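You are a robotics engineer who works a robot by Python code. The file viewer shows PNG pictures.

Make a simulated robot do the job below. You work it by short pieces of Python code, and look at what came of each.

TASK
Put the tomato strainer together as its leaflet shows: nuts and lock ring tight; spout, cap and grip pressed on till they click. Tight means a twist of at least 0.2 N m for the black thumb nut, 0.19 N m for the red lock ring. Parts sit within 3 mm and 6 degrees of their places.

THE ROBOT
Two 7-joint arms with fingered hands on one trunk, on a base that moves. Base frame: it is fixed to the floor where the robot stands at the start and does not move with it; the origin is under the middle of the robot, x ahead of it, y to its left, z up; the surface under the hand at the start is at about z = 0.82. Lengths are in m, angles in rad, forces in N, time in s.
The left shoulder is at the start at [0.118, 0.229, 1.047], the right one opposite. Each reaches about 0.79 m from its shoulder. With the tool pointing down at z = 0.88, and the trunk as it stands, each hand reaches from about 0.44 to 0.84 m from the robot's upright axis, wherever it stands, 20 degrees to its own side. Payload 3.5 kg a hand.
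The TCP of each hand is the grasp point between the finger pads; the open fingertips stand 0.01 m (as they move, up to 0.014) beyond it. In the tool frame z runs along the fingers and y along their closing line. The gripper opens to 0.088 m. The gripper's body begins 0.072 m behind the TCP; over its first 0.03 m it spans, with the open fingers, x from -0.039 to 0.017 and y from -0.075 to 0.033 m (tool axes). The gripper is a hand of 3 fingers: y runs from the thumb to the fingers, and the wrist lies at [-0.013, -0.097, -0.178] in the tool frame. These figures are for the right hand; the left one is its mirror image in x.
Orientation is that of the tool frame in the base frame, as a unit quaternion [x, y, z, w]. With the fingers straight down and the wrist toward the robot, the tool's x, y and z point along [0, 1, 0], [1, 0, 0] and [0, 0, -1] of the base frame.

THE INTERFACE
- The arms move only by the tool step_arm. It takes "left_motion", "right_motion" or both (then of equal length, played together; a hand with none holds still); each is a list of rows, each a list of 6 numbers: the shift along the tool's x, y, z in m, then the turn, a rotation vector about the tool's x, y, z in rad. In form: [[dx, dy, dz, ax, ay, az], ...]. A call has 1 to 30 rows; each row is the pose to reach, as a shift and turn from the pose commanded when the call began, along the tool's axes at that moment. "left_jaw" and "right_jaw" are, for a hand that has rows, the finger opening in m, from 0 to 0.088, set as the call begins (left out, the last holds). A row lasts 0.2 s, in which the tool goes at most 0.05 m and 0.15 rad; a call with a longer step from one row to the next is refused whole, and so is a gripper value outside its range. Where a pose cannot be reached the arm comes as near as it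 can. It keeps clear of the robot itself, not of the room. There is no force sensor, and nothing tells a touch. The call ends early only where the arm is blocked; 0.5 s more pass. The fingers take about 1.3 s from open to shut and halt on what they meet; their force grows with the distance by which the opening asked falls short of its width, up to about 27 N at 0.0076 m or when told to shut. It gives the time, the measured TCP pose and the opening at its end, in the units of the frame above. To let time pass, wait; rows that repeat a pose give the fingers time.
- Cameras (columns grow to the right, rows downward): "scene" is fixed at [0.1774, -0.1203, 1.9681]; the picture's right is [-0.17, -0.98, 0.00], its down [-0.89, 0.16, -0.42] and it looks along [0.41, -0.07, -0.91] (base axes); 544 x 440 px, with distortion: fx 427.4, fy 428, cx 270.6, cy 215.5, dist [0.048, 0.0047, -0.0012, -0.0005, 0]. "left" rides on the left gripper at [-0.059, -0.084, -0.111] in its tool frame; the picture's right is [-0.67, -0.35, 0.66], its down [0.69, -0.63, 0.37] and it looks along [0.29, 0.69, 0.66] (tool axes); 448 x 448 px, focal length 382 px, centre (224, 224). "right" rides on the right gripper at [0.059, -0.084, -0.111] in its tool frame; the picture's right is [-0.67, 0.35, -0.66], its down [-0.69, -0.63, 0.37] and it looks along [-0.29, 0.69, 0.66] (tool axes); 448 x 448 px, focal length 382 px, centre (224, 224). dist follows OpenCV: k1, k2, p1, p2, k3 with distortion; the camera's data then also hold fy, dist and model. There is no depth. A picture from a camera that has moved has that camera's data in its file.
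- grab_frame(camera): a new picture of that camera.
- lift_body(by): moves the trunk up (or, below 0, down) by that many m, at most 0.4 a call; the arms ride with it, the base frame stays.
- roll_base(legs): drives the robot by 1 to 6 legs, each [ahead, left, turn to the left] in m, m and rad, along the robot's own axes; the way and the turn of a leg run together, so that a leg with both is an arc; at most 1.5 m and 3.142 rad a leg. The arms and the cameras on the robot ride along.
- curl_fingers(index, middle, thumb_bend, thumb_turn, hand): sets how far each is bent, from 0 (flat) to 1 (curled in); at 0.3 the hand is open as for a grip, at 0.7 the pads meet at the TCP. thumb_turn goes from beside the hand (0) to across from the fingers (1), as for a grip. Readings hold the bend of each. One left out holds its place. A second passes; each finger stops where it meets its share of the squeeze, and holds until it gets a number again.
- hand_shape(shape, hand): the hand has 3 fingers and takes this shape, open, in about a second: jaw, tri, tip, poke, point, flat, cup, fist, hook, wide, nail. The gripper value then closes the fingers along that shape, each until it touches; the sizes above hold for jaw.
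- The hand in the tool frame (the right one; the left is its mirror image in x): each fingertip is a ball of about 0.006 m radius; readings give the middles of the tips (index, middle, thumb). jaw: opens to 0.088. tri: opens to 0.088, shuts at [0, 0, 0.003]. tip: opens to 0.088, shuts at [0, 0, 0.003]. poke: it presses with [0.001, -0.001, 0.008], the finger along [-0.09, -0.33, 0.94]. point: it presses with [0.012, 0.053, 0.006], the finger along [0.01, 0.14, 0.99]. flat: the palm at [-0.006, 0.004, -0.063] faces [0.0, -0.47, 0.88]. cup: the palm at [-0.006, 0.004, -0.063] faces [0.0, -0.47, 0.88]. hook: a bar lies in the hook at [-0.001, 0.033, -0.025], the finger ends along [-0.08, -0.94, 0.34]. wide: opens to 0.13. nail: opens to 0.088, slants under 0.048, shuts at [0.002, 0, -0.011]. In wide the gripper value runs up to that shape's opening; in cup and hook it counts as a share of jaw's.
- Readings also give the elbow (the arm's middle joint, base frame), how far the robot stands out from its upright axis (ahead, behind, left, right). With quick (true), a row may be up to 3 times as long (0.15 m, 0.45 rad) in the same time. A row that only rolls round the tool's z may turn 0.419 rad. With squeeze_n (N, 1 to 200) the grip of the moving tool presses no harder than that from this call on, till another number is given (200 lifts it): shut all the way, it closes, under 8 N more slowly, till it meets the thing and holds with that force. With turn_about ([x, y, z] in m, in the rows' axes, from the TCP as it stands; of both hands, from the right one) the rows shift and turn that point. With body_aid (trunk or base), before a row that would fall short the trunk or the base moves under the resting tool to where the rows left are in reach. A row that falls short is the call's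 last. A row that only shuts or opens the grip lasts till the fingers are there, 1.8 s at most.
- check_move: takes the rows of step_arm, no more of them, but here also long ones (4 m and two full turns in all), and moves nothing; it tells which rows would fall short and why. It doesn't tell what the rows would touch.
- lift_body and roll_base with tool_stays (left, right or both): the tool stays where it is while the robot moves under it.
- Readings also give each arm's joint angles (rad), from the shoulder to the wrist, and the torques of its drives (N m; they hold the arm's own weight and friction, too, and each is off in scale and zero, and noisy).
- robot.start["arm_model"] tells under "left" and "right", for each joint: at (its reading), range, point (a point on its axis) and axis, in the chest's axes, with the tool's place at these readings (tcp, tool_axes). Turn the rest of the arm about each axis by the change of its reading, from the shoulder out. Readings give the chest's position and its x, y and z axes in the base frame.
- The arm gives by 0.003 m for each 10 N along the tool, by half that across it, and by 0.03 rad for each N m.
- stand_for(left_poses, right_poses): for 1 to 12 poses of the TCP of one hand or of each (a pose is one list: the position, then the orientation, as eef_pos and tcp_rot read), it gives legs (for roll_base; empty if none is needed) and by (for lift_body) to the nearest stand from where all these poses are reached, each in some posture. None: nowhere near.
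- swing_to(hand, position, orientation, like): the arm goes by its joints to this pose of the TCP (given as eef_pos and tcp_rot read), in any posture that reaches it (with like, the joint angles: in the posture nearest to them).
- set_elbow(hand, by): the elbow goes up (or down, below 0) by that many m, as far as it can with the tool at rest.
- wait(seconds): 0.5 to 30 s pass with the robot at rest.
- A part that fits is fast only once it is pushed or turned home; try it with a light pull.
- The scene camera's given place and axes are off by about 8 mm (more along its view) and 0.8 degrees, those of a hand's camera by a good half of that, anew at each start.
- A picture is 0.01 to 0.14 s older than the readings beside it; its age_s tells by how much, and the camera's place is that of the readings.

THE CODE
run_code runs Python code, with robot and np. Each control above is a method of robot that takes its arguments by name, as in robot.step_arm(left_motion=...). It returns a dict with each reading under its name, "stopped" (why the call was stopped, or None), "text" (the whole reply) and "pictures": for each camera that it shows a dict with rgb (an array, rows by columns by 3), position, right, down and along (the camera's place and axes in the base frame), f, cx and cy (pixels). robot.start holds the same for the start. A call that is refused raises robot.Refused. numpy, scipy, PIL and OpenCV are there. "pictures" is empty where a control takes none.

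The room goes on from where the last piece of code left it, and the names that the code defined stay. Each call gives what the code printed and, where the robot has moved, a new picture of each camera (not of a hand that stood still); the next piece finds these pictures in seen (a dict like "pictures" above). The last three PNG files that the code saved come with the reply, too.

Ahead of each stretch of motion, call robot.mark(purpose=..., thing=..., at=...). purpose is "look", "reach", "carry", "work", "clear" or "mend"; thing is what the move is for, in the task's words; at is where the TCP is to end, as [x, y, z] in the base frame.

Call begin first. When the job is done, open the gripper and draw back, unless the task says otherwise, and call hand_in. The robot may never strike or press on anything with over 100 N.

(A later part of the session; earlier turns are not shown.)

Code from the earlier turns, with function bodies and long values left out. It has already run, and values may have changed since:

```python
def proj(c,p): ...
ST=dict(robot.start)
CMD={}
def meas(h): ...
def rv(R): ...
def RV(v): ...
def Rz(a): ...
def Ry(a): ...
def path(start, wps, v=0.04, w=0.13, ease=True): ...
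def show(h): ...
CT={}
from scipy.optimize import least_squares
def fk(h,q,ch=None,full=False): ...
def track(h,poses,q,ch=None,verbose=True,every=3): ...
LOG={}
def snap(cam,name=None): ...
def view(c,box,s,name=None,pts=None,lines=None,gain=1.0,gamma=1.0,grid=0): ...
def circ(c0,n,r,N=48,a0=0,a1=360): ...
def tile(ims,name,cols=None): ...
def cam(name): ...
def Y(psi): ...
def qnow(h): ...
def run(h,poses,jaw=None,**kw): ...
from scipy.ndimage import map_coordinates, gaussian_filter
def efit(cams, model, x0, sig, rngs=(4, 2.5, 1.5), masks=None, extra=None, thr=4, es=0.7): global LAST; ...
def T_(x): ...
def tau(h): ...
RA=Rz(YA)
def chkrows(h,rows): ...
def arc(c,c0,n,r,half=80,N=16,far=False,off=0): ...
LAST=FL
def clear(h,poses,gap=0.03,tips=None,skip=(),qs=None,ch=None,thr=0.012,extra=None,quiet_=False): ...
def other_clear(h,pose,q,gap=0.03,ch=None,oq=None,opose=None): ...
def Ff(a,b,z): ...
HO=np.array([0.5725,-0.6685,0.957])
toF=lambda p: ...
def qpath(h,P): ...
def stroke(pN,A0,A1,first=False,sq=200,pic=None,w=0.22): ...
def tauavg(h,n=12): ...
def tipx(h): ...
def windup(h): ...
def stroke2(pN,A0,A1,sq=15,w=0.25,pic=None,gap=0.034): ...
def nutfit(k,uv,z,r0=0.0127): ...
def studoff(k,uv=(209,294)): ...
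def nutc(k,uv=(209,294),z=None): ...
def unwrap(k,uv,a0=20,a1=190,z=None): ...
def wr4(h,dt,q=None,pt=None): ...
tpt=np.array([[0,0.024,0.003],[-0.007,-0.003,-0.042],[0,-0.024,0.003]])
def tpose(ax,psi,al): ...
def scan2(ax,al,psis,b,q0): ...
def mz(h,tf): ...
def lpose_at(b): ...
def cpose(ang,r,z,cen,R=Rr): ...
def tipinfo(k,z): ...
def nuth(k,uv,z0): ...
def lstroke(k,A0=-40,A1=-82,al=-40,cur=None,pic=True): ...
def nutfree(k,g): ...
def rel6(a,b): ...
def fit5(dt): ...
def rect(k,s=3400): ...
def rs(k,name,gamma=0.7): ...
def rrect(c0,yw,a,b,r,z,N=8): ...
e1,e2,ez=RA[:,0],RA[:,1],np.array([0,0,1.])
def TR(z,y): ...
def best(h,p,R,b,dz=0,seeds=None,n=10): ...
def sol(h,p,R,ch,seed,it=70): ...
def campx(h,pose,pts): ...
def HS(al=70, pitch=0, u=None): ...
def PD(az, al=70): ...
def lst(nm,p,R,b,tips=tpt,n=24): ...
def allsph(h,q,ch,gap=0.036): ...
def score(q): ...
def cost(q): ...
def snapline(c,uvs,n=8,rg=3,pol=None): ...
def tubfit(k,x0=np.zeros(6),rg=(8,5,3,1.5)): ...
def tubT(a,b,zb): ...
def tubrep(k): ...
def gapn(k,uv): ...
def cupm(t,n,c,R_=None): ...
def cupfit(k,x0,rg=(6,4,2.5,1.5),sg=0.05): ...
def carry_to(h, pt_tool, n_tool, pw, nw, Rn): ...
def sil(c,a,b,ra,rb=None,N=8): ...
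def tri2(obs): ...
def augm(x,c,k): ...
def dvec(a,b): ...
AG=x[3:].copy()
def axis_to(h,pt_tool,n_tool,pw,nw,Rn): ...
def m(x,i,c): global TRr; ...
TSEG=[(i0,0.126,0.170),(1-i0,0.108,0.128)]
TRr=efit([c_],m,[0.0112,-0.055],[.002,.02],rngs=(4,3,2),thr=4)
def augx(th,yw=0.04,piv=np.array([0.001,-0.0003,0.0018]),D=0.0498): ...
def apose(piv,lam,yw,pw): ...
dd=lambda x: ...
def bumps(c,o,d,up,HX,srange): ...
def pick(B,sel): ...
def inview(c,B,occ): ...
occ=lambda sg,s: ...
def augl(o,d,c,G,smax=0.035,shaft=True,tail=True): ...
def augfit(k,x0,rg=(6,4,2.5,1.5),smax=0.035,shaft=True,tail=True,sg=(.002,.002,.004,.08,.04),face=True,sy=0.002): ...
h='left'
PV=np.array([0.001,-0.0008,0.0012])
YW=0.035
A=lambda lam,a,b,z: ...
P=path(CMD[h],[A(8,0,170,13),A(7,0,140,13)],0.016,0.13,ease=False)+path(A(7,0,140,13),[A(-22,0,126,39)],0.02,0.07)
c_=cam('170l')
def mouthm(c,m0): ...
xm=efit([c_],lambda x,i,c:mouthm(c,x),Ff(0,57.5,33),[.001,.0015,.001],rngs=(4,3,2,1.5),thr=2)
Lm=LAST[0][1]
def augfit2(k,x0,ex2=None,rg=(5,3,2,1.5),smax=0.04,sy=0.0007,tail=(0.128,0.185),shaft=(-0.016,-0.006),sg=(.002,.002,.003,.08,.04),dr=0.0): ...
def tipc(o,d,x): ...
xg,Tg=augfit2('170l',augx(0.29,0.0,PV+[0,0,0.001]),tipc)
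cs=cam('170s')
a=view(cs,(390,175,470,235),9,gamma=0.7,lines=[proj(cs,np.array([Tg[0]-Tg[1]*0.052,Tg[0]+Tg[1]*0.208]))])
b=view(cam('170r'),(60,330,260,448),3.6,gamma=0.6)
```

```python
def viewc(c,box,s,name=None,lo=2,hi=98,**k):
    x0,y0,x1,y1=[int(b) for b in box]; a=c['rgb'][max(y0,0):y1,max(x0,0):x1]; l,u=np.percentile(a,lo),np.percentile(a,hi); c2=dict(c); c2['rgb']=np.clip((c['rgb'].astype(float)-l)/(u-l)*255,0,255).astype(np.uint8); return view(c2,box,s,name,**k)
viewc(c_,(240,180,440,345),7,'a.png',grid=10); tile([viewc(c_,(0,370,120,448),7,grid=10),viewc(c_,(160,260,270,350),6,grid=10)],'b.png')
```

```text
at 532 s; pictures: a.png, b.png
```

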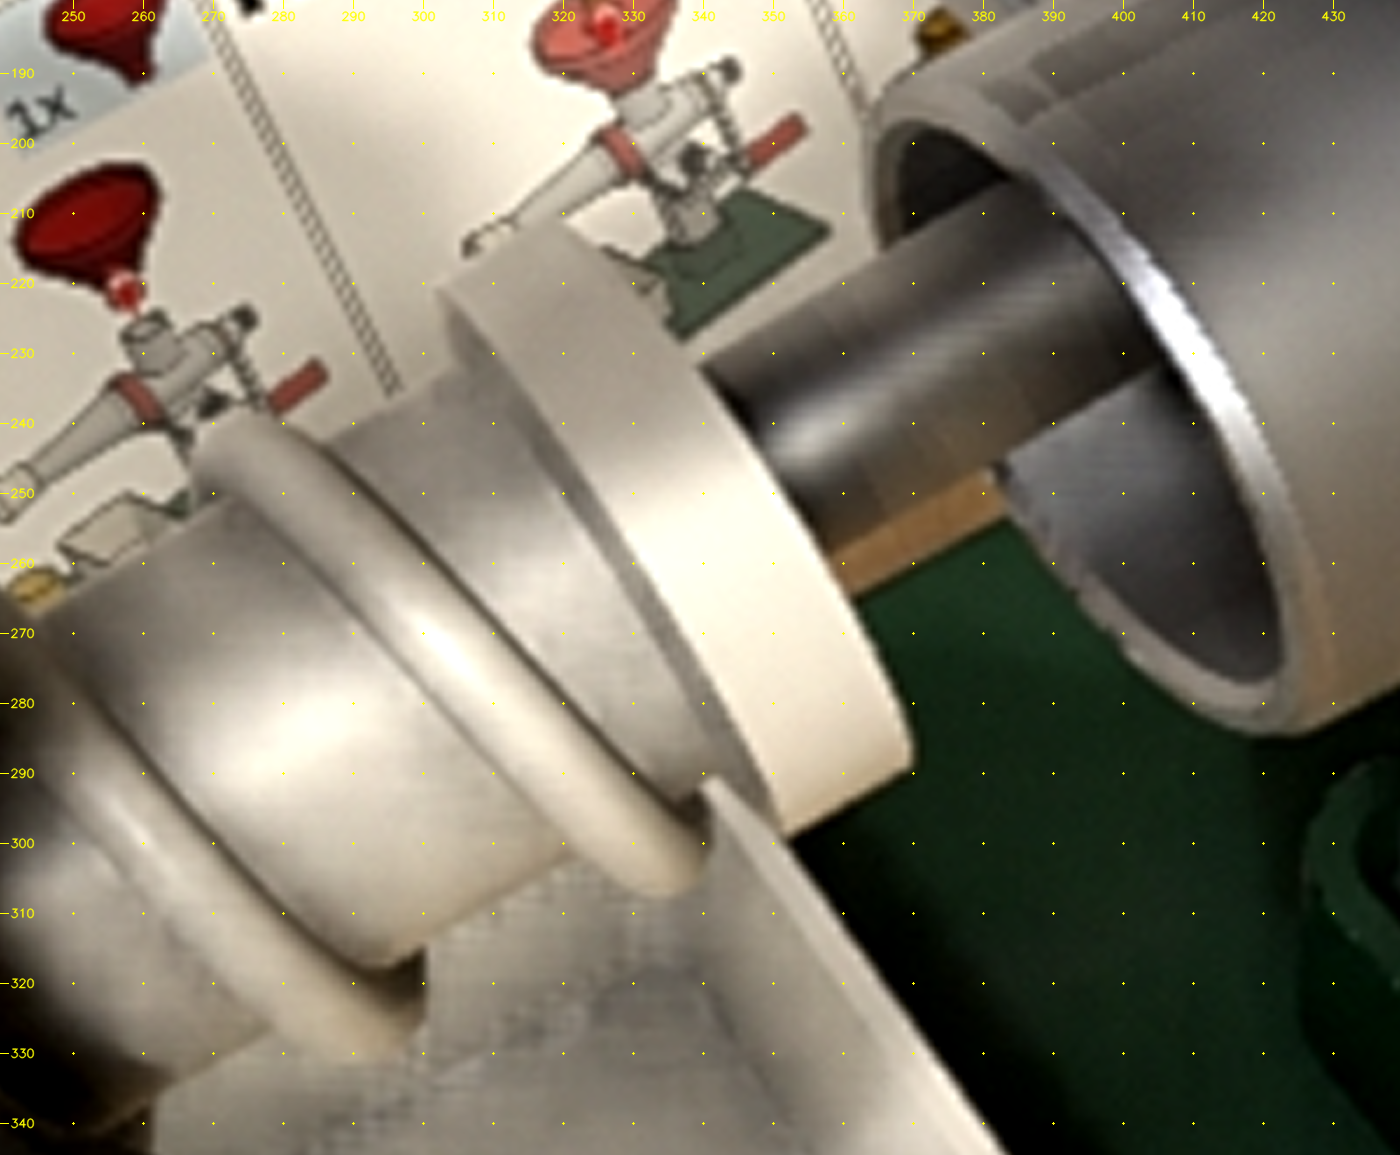

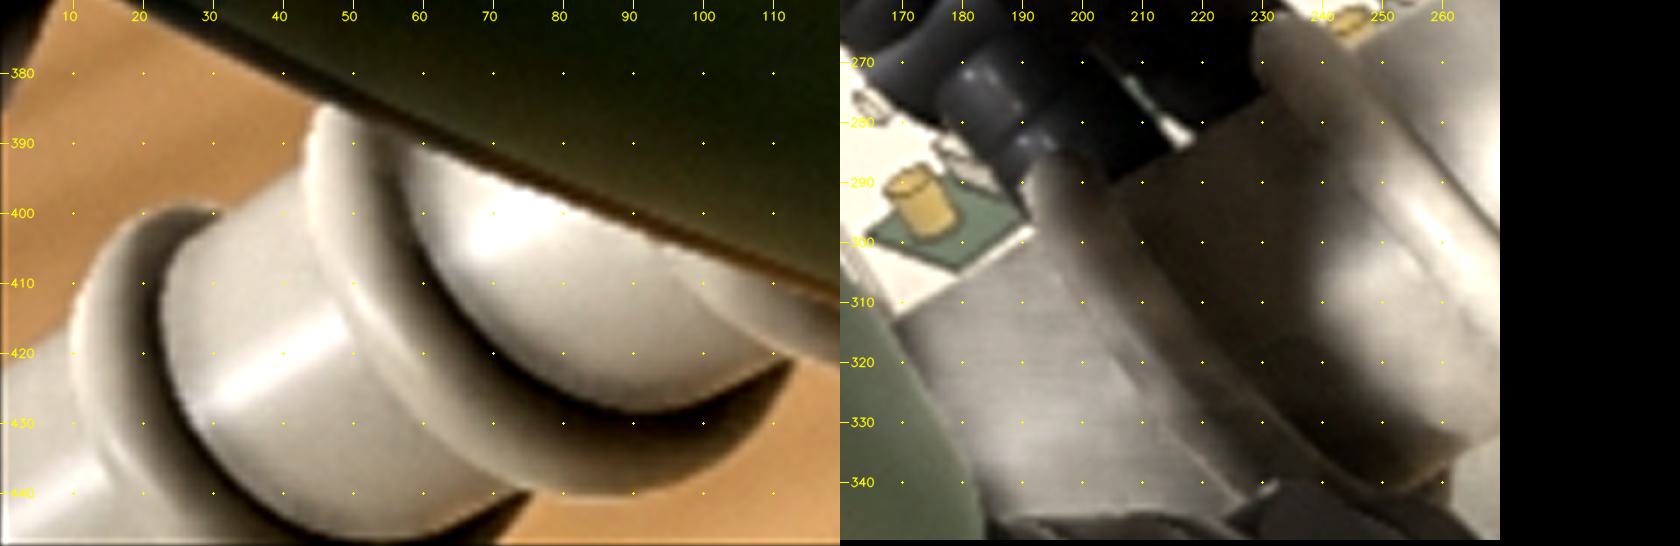

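```python
def pdist(uv,pts):
    pts=np.array(pts,float); a,b=uv[:-1],uv[1:]; t=b-a; L2=(t*t).sum(1)+1e-12; s=np.clip(((pts[:,None]-a)*t).sum(2)/L2,0,1); q=a+s[...,None]*t; D=np.linalg.norm(pts[:,None]-q,axis=2); j=D.argmin(1); i=np.arange(len(pts))
    return D[i,j]*np.sign(np.cross(t[j],pts-q[i,j]))
def pfit(model,x0,sig,extra=None,es=0.6):
    x0=np.array(x0,float); sig=np.array(sig,float)
    def res(z):
        x=x0+z*sig; r=[]
        for c,ls,pts in model(x):
            ds=np.array([pdist(proj(c,l),pts) for l in (ls if isinstance(ls,list) else [ls])]); r.append(ds[np.abs(ds).argmin(0),np.arange(len(pts))]/es)
        return np.r_[np.concatenate(r),z,extra(x) if extra else []]
    so=least_squares(res,np.zeros(len(x0)),loss='soft_l1',f_scale=1.5); x=x0+so.x*sig; sd=np.sqrt(np.diag(np.linalg.inv(so.jac.T@so.jac)))*sig
    global PL_; PL_=[(c,[proj(c,l) for l in (ls if isinstance(ls,list) else [ls])],np.array(pts,float)) for c,ls,pts in model(x)]
    print('pfit',x.round(4),'sd',sd.round(4),'rms %.2f'%np.sqrt(np.mean(so.fun**2))); return x
import warnings; warnings.filterwarnings('ignore')
c_=cam('170l'); p,R=LOG['170l']['tool']; tp=LOG['170l']['tips']; ym=((tp[0,1]+tp[1,1])/2+tp[2,1])/2
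xm=pfit(lambda x:[(c_,circ(x[:3],e2,x[3],96),[(371,196.5),(367.3,206),(417,277.5),(422.5,270),(390,208),(405,226.5),(415,246),(400,265),(390,253.5)]),(c_,sil(c_,x[:3],x[:3]-e2*0.018,x[4]),[(430,283.5),(439,278.5),(375,186.5),(384,181)])],np.r_[Ff(0,57,33),0.0173,0.020],[.0007,.0015,.0007,.0005,.0005]); print(toF(xm[:3])); Lm=[l for _,ls,_ in PL_ for l in ls]
def am(x):
    o,d=p+R@x[:3],R@dd(x); P=lambda s:o+d*s; rt=lambda s:TRr[0]+TRr[1]*(s-0.12)+x[6]
    return [(c_,sil(c_,P(-0.002),P(0.009),AG[0]+x[5]),[(303,220.5),(315,212.5),(353,298.5),(369,289.5)]),(c_,arc(c_,P(0),d,AG[0]+x[5],85,40),[(333,225),(340,233.5),(350,247.5),(358,259.5),(366,274)]),
      (c_,sil(c_,P(-0.024),P(0),AG[2]+x[5]),[(341,230.5),(365,216),(383,205.5),(359,259),(380,246.5),(405,233)]),
      (c_,sil(c_,P(0.005),P(0.08),AG[3]+x[5]),[(288,242),(303,233),(246,268),(270,252.5),(205,289.5),(230,276),(170,312),(192,299),(300,314.5),(320,302.5),(263,335),(277,327)]),
      (c_,sil(c_,P(0.09),P(0.16),rt(0.09),rt(0.16)),[(32,400),(43,393),(2,421),(9,417),(107,423),(68,442.5)])]
def ex(x):
    o,d=p+R@x[:3],R@dd(x); t=o-d*0.051-xm[:3]; return [((x[:3]+dd(x)*0.05)[1]-ym-0.0003)/0.0007,(np.hypot(t@e1,t[2])-(xm[3]-0.003))/0.0004]
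xg=pfit(am,np.r_[augx(0.29,0.03,PV),0,0],[.003,.003,.003,.1,.05,.0003,.0006],ex)
def augrep(x,k):
    p,R=LOG[k]['tool']; o,d=p+R@x[:3],R@dd(x); dl=RA.T@d; pv=x[:3]+dd(x)*0.05
    print(k,'t',ST['t'],'phi %.1f yaw %.1f pivot'%(-np.degrees(x[3]),np.degrees(x[4])),(pv*1000).round(1),'disc',toF(o).round(1),'tip',toF(o-d*0.052).round(1),'beta %.1f side %.1f'%(-np.degrees(dl[2]),np.degrees(dl[0]))); return o,d
augrep(xg,'170l'); view(c_,(0,150,448,448),3,'a.png',gamma=0.6,lines=[l for _,ls,_ in PL_ for l in ls]+[(l,1) for l in Lm],pts=np.vstack([q for _,_,q in PL_]));
```

```text
pfit [ 0.5788 -0.6129  0.9901  0.017   0.0204] sd [0.0003 0.0003 0.0006 0.0002 0.0001] rms 1.27
[ 0.1713 55.993  33.1499]
pfit [-0.0452 -0.0022  0.0169  0.2987  0.046  -0.0001  0.0004] sd [0.0002 0.0003 0.0005 0.0093 0.006  0.0001 0.0003] rms 0.79
170l t 532.5 phi -17.1 yaw 2.6 pivot [2.5 0.1 2.2] disc [ 0.2 75.8 42.9] tip [-0.5 24.  47.2] beta 4.7 side 0.8
at 532 s; pictures: a.png
```

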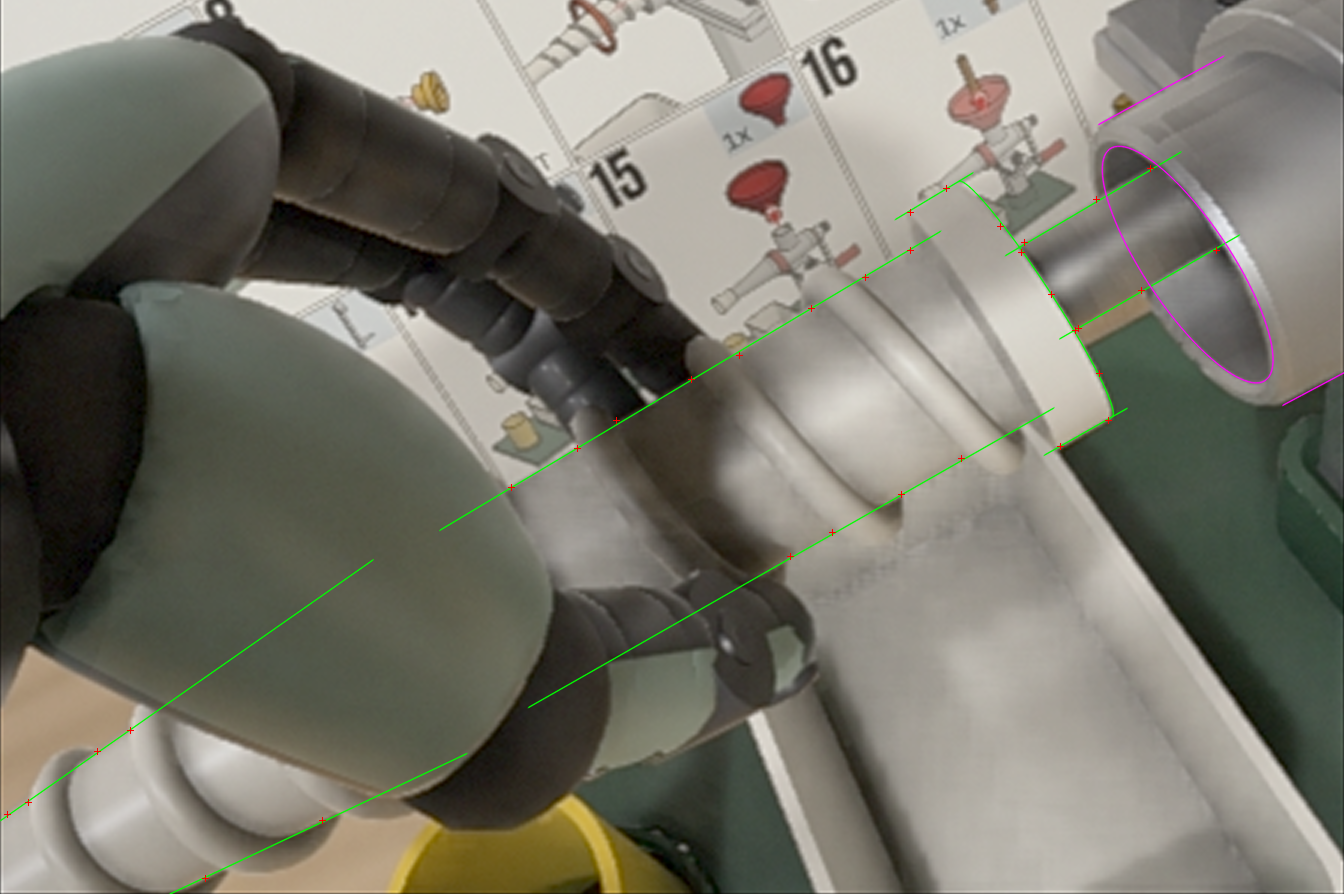

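```python
h='left'; XGA=xg.copy(); PV=xg[:3]+dd(xg)*0.05; YW=xg[4]; MO=xm[:3].copy(); OFF=CMD[h][0]-meas(h)[0]; print(OFF*1000)
def dpose(phi,beta,dw):
    lam=phi-beta; R=Y(-6.25)@Rz(-np.degrees(YW))@Ry(lam); x=augx(-np.radians(phi),YW,PV,0.05); return np.array(dw)-R@x[:3]+OFF,R
print(toF(dpose(-17.1,4.7,Ff(0.2,75.8,42.9))[0]),toF(CMD[h][0]))
def phifit(k,ph0,w=6):
    c_=cam(k); p,R=LOG[k]['tool']; g=gaussian_filter(c_['rgb'].astype(float).mean(2),0.7); gy,gx=np.gradient(g); best=[]
    for ph in np.arange(ph0-w,ph0+w,0.1):
        x=augx(-np.radians(ph),YW,PV,0.05); o,d=p+R@x[:3],R@dd(x); P=lambda s:o+d*s; rt=lambda s:TRr[0]+TRr[1]*(s-0.12)+0.0004; sc=0
        for l in sil(c_,P(0.0005),P(0.006),AG[0],N=8)+sil(c_,P(0.009),P(0.04),AG[3],N=20)+sil(c_,P(0.12),P(0.15),rt(0.12),rt(0.15),N=20):
            uv=proj(c_,l); t=np.gradient(uv,axis=0); t/=np.linalg.norm(t,axis=1)[:,None]; v=map_coordinates(gx,uv.T[::-1],order=1)*t[:,1]-map_coordinates(gy,uv.T[::-1],order=1)*t[:,0]; sc+=np.minimum(np.abs(v),15).sum()
        best.append((sc,ph))
    ph=max(best)[1]; x=augx(-np.radians(ph),YW,PV,0.05); o,d=augrep(x,k); return ph,o,d
phifit('170l',-17)
t_a=ST['t']; ph1=-17.1+1.2+3.2*0.6
P=[dpose(-16.5,4.7,MO+e2*0.013+[0,0,0.005]),dpose(ph1,5,MO+e2*0.0055+[0,0,0.0005])]
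robot.mark(purpose="work",thing="auger",at=[float(a) for a in Ff(0,74,33)])
r=run(h,P); snap('left','171l'); t0=tau(h); ph,o,d=phifit('171l',ph1); print(ph1,ST['t']-t_a,toF(meas(h)[0]-CMD[h][0]+HO)); c_=cam('171l')
viewc(c_,(200,150,448,370),5,'a.png',lines=[proj(c_,l) for l in sil(c_,o,o+d*0.007,AG[0])+sil(c_,o+d*0.009,o+d*0.06,AG[3])+[arc(c_,o,d,AG[0],85)]]+[(proj(c_,circ(MO,e2,0.017)),1)]);
```

```text
[ 0.1797  1.4155 -1.2128]
[  0.1749 125.5339  40.5603] [  0.8162 125.5506  40.4872]
170l t 532.5 phi -16.9 yaw 2.6 pivot [2.5 0.1 2.2] disc [ 0.2 75.8 43.1] tip [-0.5 24.  47.6] beta 5.0 side 0.8
171l t 533.4 phi -8.0 yaw 2.6 pivot [2.5 0.1 2.2] disc [-1.5 61.8 39.2] tip [-1.8 10.8 49.2] beta 10.9 side 0.4
-13.980000000000002 0.8999999999999773 [-1.3513 -1.8421  1.6288]
at 533 s; pictures: scene, left, a.png
```

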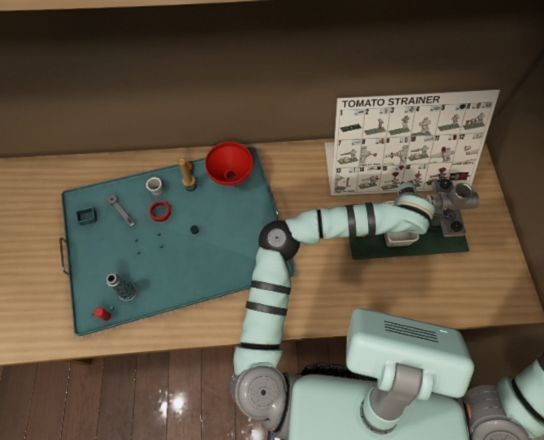

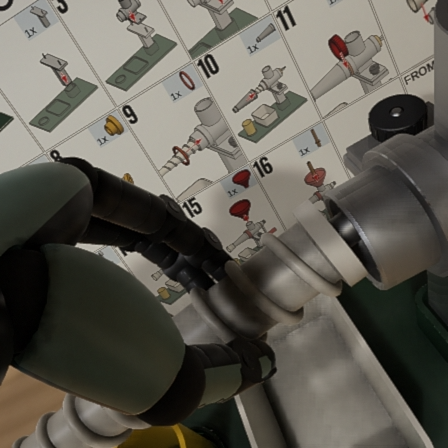

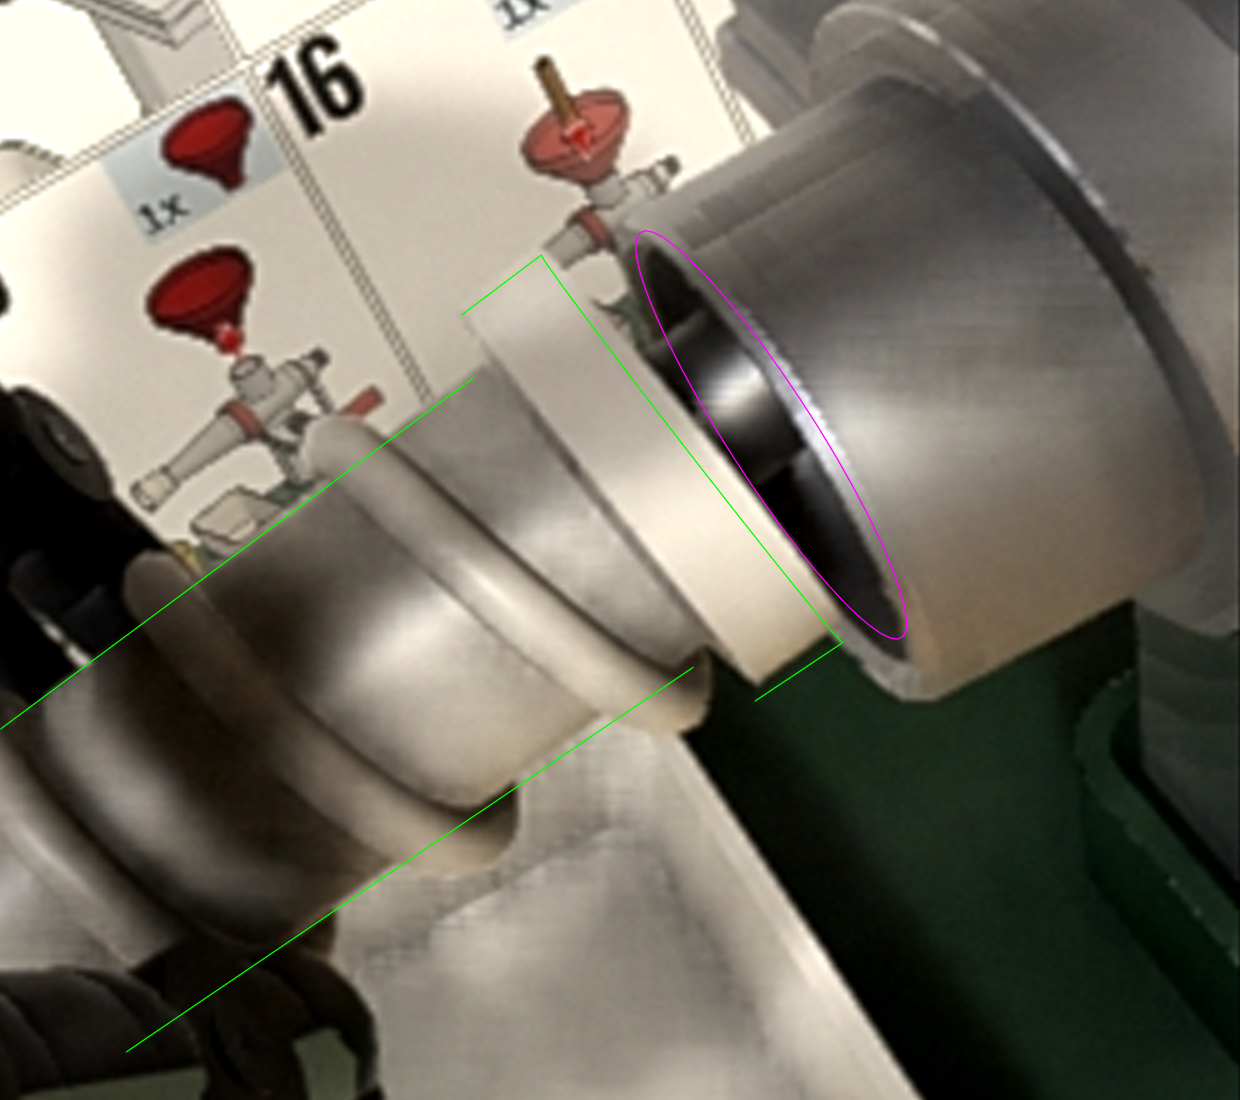

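```python
h='left'; OFF=np.array([0.0007,0.0015,-0.0013])
def ppose(lam,pw):
    R=Y(-6.25)@Rz(-np.degrees(YW))@Ry(lam); return np.array(pw)-R@PV+OFF,R
robot.mark(purpose="mend",thing="auger",at=[float(a) for a in Ff(0,124,41)])
P=path(CMD[h],[ppose(-24,MO+e2*0.068+[0,0,0.008])],0.004,0.05); P+=[P[-1]]*4
r=run(h,P); snap('left','172l'); ph,o,d=phifit('172l',-20,8); print(ST['left_fingertips'])
t_a=ST['t']; ph1=ph+3.2*0.9
P=path(CMD[h],[dpose(ph1,-9,MO+e2*0.0055+[0,0,-0.003])],0.02,0.12,ease=False); print(len(P))
r=run(h,P); snap('left','173l'); t0=tau(h); ph2,o,d=phifit('173l',ph1+2,8); print(ph1,ST['t']-t_a,toF(meas(h)[0]-CMD[h][0]+HO)); c_=cam('173l')
def augview(k,o,d,s=5,name=None):
    c_=cam(k); return viewc(c_,(215,150,448,370),s,name,grid=20,lines=[proj(c_,l) for l in sil(c_,o,o+d*0.007,AG[0])+sil(c_,o+d*0.009,o+d*0.06,AG[3])+[arc(c_,o,d,AG[0],85)]]+[(proj(c_,circ(MO,e2,0.017)),1)])
augview('173l',o,d,5,'a.png');
```

```text
172l t 535.5 phi -17.2 yaw 2.6 pivot [2.5 0.1 2.2] disc [ 1.6 74.5 47.4] tip [ 1.7 22.8 53.6] beta 6.9 side -0.0
[[-0.0048, 0.0191, 0.0044], [0.0081, 0.0199, 0.0017], [-0.0004, -0.0193, 0.0016]]
3
173l t 536.9 phi -12.2 yaw 2.6 pivot [2.5 0.1 2.2] disc [ 0.8 61.4 31.1] tip [ 1.   9.8 25.1] beta -6.6 side -0.2
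-14.319999999999846 1.3999999999999773 [-0.0535 -1.3247  0.2242]
at 537 s; pictures: scene, left, a.png
```

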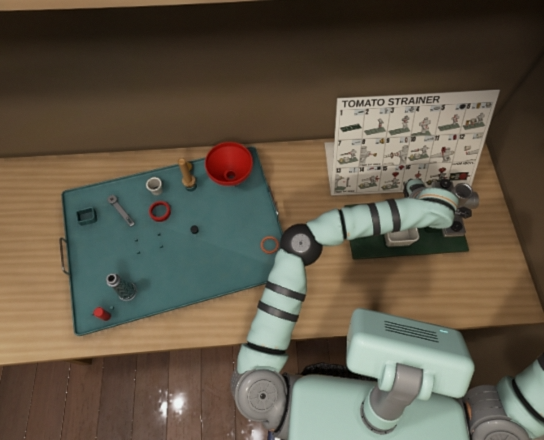

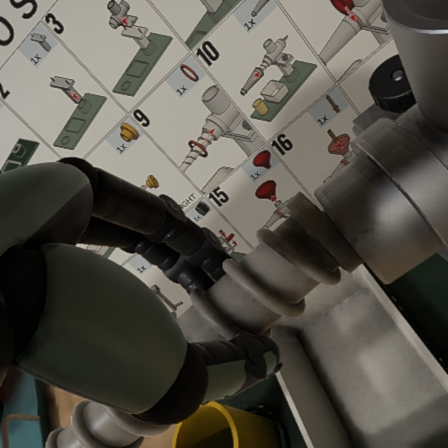

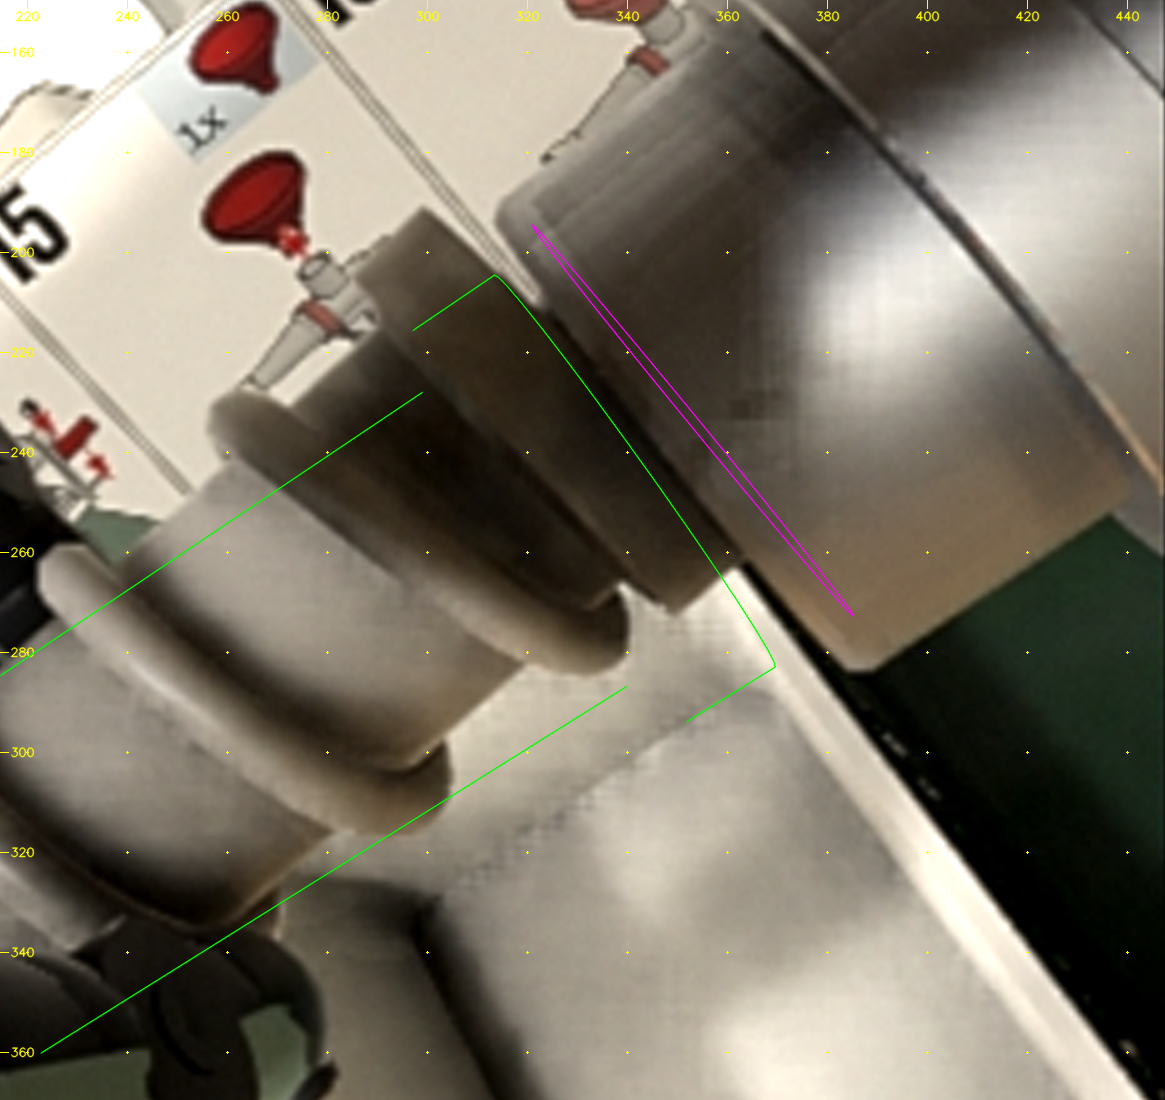

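```python
c_=cam('173l'); viewc(c_,(30,380,170,448),8,'a.png',grid=10)
def hfit(k,x0,D,ex2=None,sy=0.0007,sg=(.003,.003,.003,.1,.03,.0002,.0005)):
    c_=cam(k); p,R=LOG[k]['tool']; tp=LOG[k]['tips']; ym=((tp[0,1]+tp[1,1])/2+tp[2,1])/2
    def am(x):
        o,d=p+R@x[:3],R@dd(x); P=lambda s:o+d*s; rt=lambda s:TRr[0]+TRr[1]*(s-0.12)+0.0004+x[6]
        M=dict(side=sil(c_,P(-0.002),P(0.009),AG[0]+x[5]),arc=arc(c_,P(0),d,AG[0]+x[5],88,40),shaft=sil(c_,P(-0.024),P(0),AG[2]+x[5]),core=sil(c_,P(0.005),P(0.08),AG[3]+x[5]),tail=sil(c_,P(0.09),P(0.18),rt(0.09),rt(0.18)),back=arc(c_,P(0.0066),d,AG[0]+x[5],88,40))
        return [(c_,M[n],v) for n,v in D.items()]
    ex=lambda x:[((x[:3]+dd(x)*0.05)[1]-ym-0.0006)/sy]+(ex2(p+R@x[:3],R@dd(x)) if ex2 else [])
    x=pfit(am,np.r_[x0[:5],-0.0001,0],sg,ex); o,d=augrep(x,k); return x,o,d
def mfit(k,sp,rim):
    c_=cam(k); x=pfit(lambda x:[(c_,sil(c_,x[:3],x[:3]-e2*0.02,0.0204),sp),(c_,circ(x[:3],e2,0.0195,96),rim)],MO,[.0008,.0015,.0008]); print('mouth',toF(x).round(1)); return x
m_=mfit('173l',[(320,185.5),(390,283.5),(437,252.5)],[(316,198),(322,208),(366,262),(382,280.5)])
xg,o,d=hfit('173l',augx(0.05,YW,PV,0.05),dict(side=[(286,204),(299,191.5),(349,272),(362,262.5)],arc=[(305,196),(313,204),(321,211.5)],core=[(274,229),(289,216.5),(241,261),(260,242.5),(299,301.5),(319,283),(263,333),(280,316.5)]))
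print('disc rel mouth',(RA.T@(o-m_)*1000).round(1))
```

```text
pfit [ 0.5789 -0.61    0.9895] sd [0.0003 0.0002 0.0006] rms 1.37
mouth [ 0.  58.9 32.5]
pfit [-0.0489  0.0028  0.0079  0.0923 -0.0537 -0.0002  0.    ] sd [0.0005 0.0008 0.0012 0.0255 0.0164 0.0001 0.0005] rms 1.07
173l t 536.9 phi -5.3 yaw -3.1 pivot [0.8 0.2 3.3] disc [ 6.  59.5 36.3] tip [11.3  7.8 36.5] beta 0.3 side -5.9
disc rel mouth [5.9 0.7 3.8]
at 537 s; pictures: a.png
```

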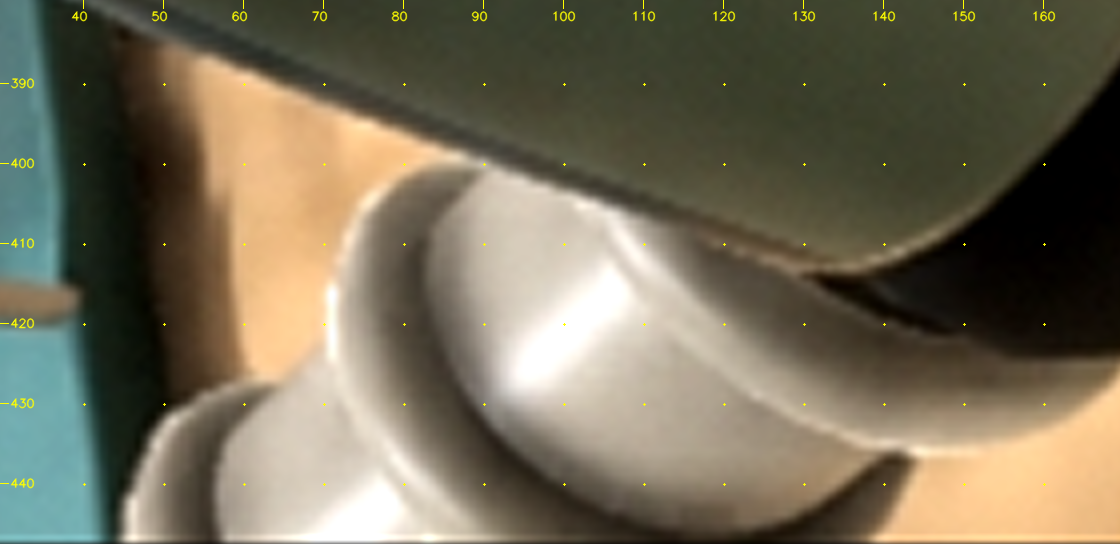

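```python
D173=dict(side=[(286,204),(299,191.5),(349,272),(362,262.5)],arc=[(305,196),(313,204),(321,211.5)],core=[(274,229),(289,216.5),(241,261),(260,242.5),(299,301.5),(319,283),(263,333),(280,316.5)],tail=[(64,428),(70,423),(136,439)])
xg1,o,d=hfit('173l',augx(0.04,YW,PV,0.05),D173); print('disc rel mouth',(RA.T@(o-m_)*1000).round(1))
def roof(o,d):
    t=o-d*0.0405-m_; return [(np.hypot(t@e1,t[2])-0.0126)/0.0006]
xg,o,d=hfit('173l',augx(0.04,YW,PV,0.05),D173,roof); print('disc rel mouth',(RA.T@(o-m_)*1000).round(1)); print(LOG['173l']['tips'].round(4),tau(h))
viewc(c_,(30,150,448,448),3,'a.png',lines=[l for _,ls,_ in PL_ for l in ls],pts=np.vstack([q for _,_,q in PL_]))
tile([view(cam(k),(140,200,320,400),2.5,gamma=0.55) for k in ['167lb','170l','173l']],'b.png')
```

```text
pfit [-0.0487  0.0028  0.0081  0.1089 -0.055  -0.0002  0.    ] sd [0.0004 0.0008 0.0011 0.0193 0.0138 0.0001 0.0003] rms 1.12
173l t 536.9 phi -6.2 yaw -3.2 pivot [1.  0.1 2.6] disc [ 5.9 59.8 36. ] tip [11.4  8.1 35.4] beta -0.6 side -6.0
disc rel mouth [5.9 0.9 3.5]
pfit [-0.048   0.004   0.0097  0.1354 -0.0741 -0.     -0.0002] sd [0.0003 0.0005 0.0007 0.0134 0.0093 0.0001 0.0003] rms 1.19
173l t 536.9 phi -7.8 yaw -4.2 pivot [1.4 0.3 3. ] disc [ 7.1 60.3 34.3] tip [13.5  8.8 32.4] beta -2.2 side -7.1
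disc rel mouth [7.1 1.5 1.8]
[[-0.0048  0.0191  0.0044]
 [ 0.0083  0.0199  0.0026]
 [-0.0029 -0.0205  0.0025]] [15.31  6.28  5.62 -1.29 -0.52 -0.11  0.04]
at 537 s; pictures: a.png, b.png
```

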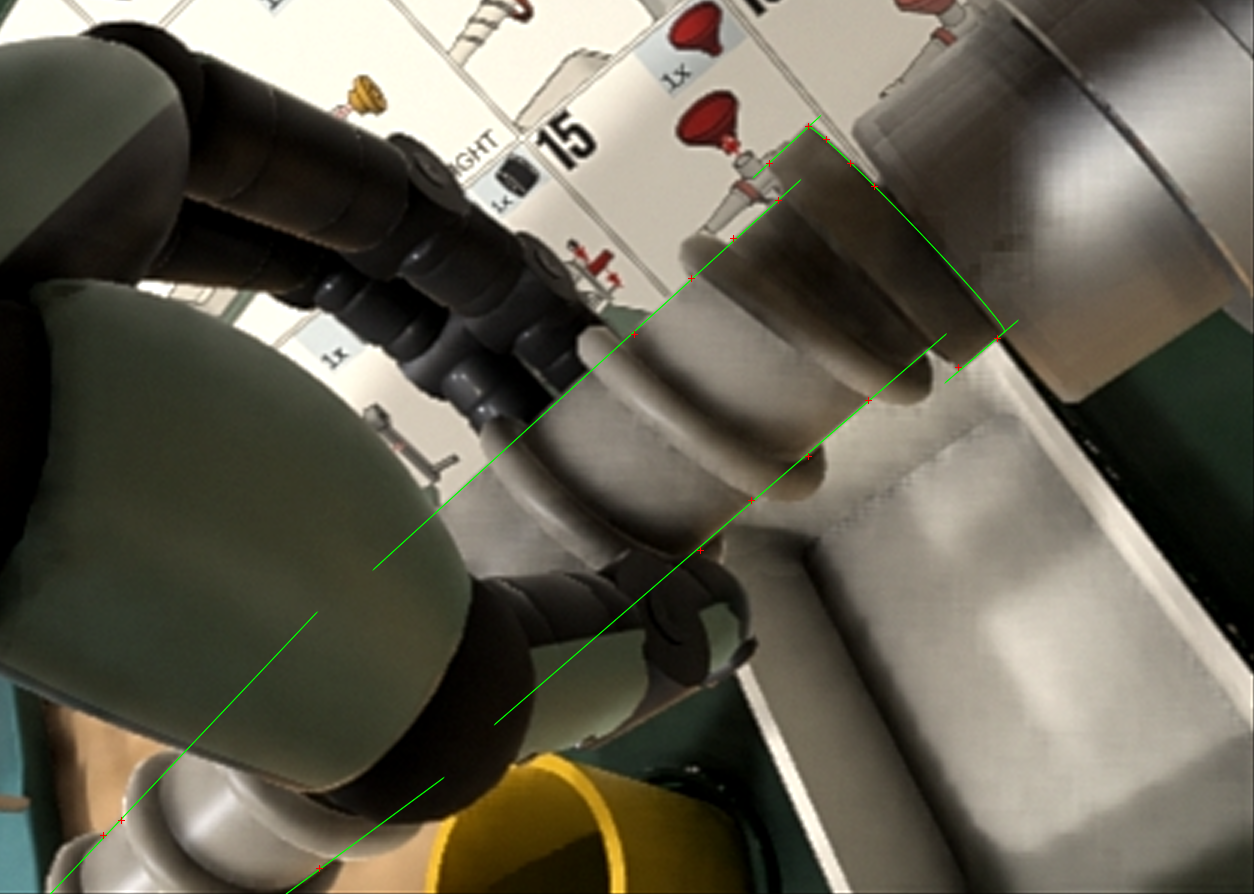

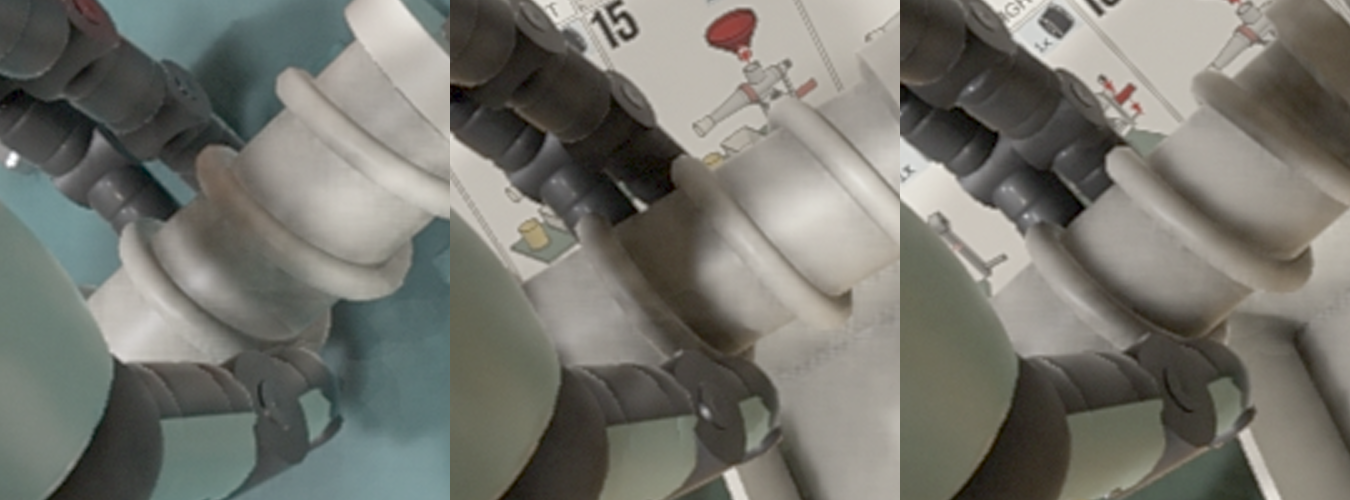

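```python
snap('scene','173s'); view(cam('173s'),(400,170,480,230),9,'a.png',gamma=0.7)
pr,Rr_=CMD['right']; t,Rc=CT['right']; cp=pr+Rr_@t; print(toF(cp),campx('right',CMD['right'],[MO,MO+e2*0.05,Ff(0,-95,33)]))
def lookat(pose,pt,uv,h='right'):
    p,R=pose; t,Rc=CT[h]; cp=p+R@t; a=R@Rc@np.array([(uv[0]-224)/382,(uv[1]-224)/382,1]); a/=np.linalg.norm(a); b=(pt-cp)/np.linalg.norm(pt-cp); ax=np.cross(a,b); D=RV(ax/np.linalg.norm(ax)*np.arcsin(np.linalg.norm(ax))); return cp+D@(p-cp),D@R
for uv,dz in [((90,380),0),((90,360),-0.05),((90,360),-0.1)]:
    ps=lookat((pr+[0,0,dz],Rr_),MO,uv); P=path(CMD['right'],[ps]); qs,es=track('right',P,qnow('right'),verbose=False)
    print(ps[0].round(3),np.degrees(np.linalg.norm(rv(ps[1]@Rr_.T))).round(),es.max().round(4),qs[-1].round(2),fk('right',qs[-1],None,True)[2][3].round(2),campx('right',ps,[MO,MO+e2*0.05,Ff(0,-95,33)]).tolist(),other_clear('right',ps,qs[-1],0.036)); clear('right',P,0.036,tips=tpt,qs=qs,thr=0.08); chkrows('right',P)
```

```text
[-49.5718 -63.1898 476.8233] [[156. 507. 368.]
 [134. 569. 349.]
 [213. 352. 424.]]
[ 0.507 -0.73   1.282] 17.0 0.0001 [ 2.82  1.01 -1.97  0.7  -2.09  2.47 -2.27] [ 0.21 -0.68  1.28] [[90.0, 380.0, 407.0], [66.0, 427.0, 396.0], [156.0, 253.0, 440.0]] (np.float64(0.165), 'thumbtip', 'wrist')
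clear: all > 80 mm ((np.float64(92.0), 'rightwall', 0, 'index'))
right 4 rows: every row is in reach
[ 0.507 -0.72   1.232] 20.0 0.0 [ 2.71  1.21 -1.76  1.05 -2.06  2.37 -1.97] [ 0.19 -0.73  1.25] [[90.0, 360.0, 371.0], [64.0, 409.0, 363.0], [163.0, 223.0, 393.0]] (np.float64(0.13), 'thumbtip', 'cam')
clear: [(74.5, 'rightwall', 3, 'upper')]
right 4 rows: every row is in reach
[ 0.511 -0.715  1.182] 21.0 0.0 [ 2.55  1.34 -1.59  1.3  -2.02  2.22 -1.74] [ 0.18 -0.77  1.22] [[90.0, 360.0, 328.0], [61.0, 415.0, 323.0], [172.0, 206.0, 345.0]] (np.float64(0.092), 'thumbtip', 'cam')
clear: [(39.2, 'rightwall', 3, 'upper')]
right 4 rows: every row is in reach
at 537 s; pictures: scene, a.png
```

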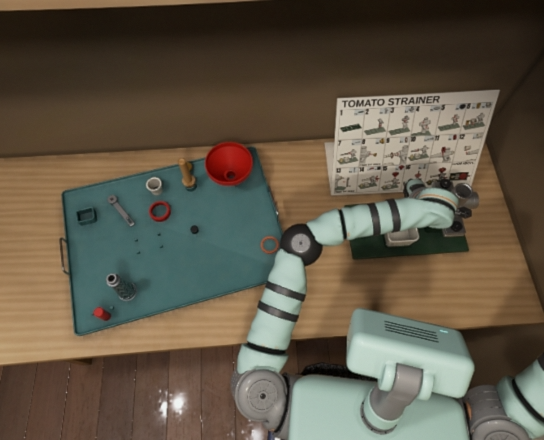

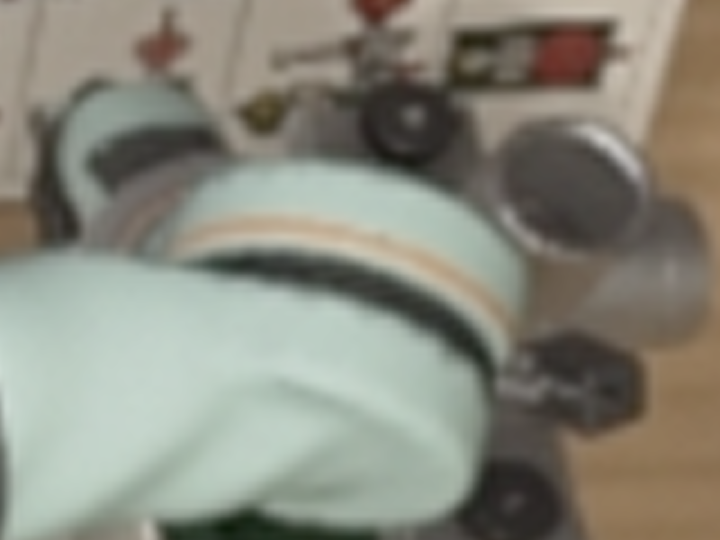

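```python
ps=lookat((pr+[0,-0.0,-0.04],Rr_),MO,(105,305)); P=path(CMD['right'],[ps]); qs,es=track('right',P,qnow('right'),verbose=False)
print(ps[0].round(3),es.max().round(4),qs[-1].round(2),campx('right',ps,[MO,MO+e2*0.06,MO+e2*0.13,Ff(0,-95,33)]).tolist(),other_clear('right',ps,qs[-1],0.036)); o_=clear('right',P,0.036,tips=tpt,qs=qs,thr=0.1)
assert chkrows('right',P) and o_[0][0]>50
robot.mark(purpose="look",thing="auger",at=[float(a) for a in ps[0]])
r=run('right',P); snap('right','174r'); snap('left','174l'); print(ST['left_fingertips'])
cr=cam('174r'); u=proj(cr,MO); 
tile([view(cr,(u[0]-55,u[1]-75,u[0]+55,u[1]+45),6,gamma=0.7,grid=10),viewc(cam('174l'),(230,160,420,340),4,grid=20)],'a.png')
```

```text
[ 0.504 -0.702  1.244] 0.0 [ 2.73  1.17 -1.79  0.95 -1.98  2.44 -2.02] [[105.0, 305.0, 397.0], [78.0, 357.0, 395.0], [45.0, 418.0, 393.0], [173.0, 177.0, 401.0]] (np.float64(0.123), 'middletip', 'cam')
clear: [(84.6, 'rightwall', 4, 'upper')]
right 5 rows: every row is in reach
[[-0.0048, 0.0191, 0.0044], [0.0096, 0.0185, 0.0028], [-0.0012, -0.0195, 0.0018]]
at 538 s; pictures: scene, right, a.png
```

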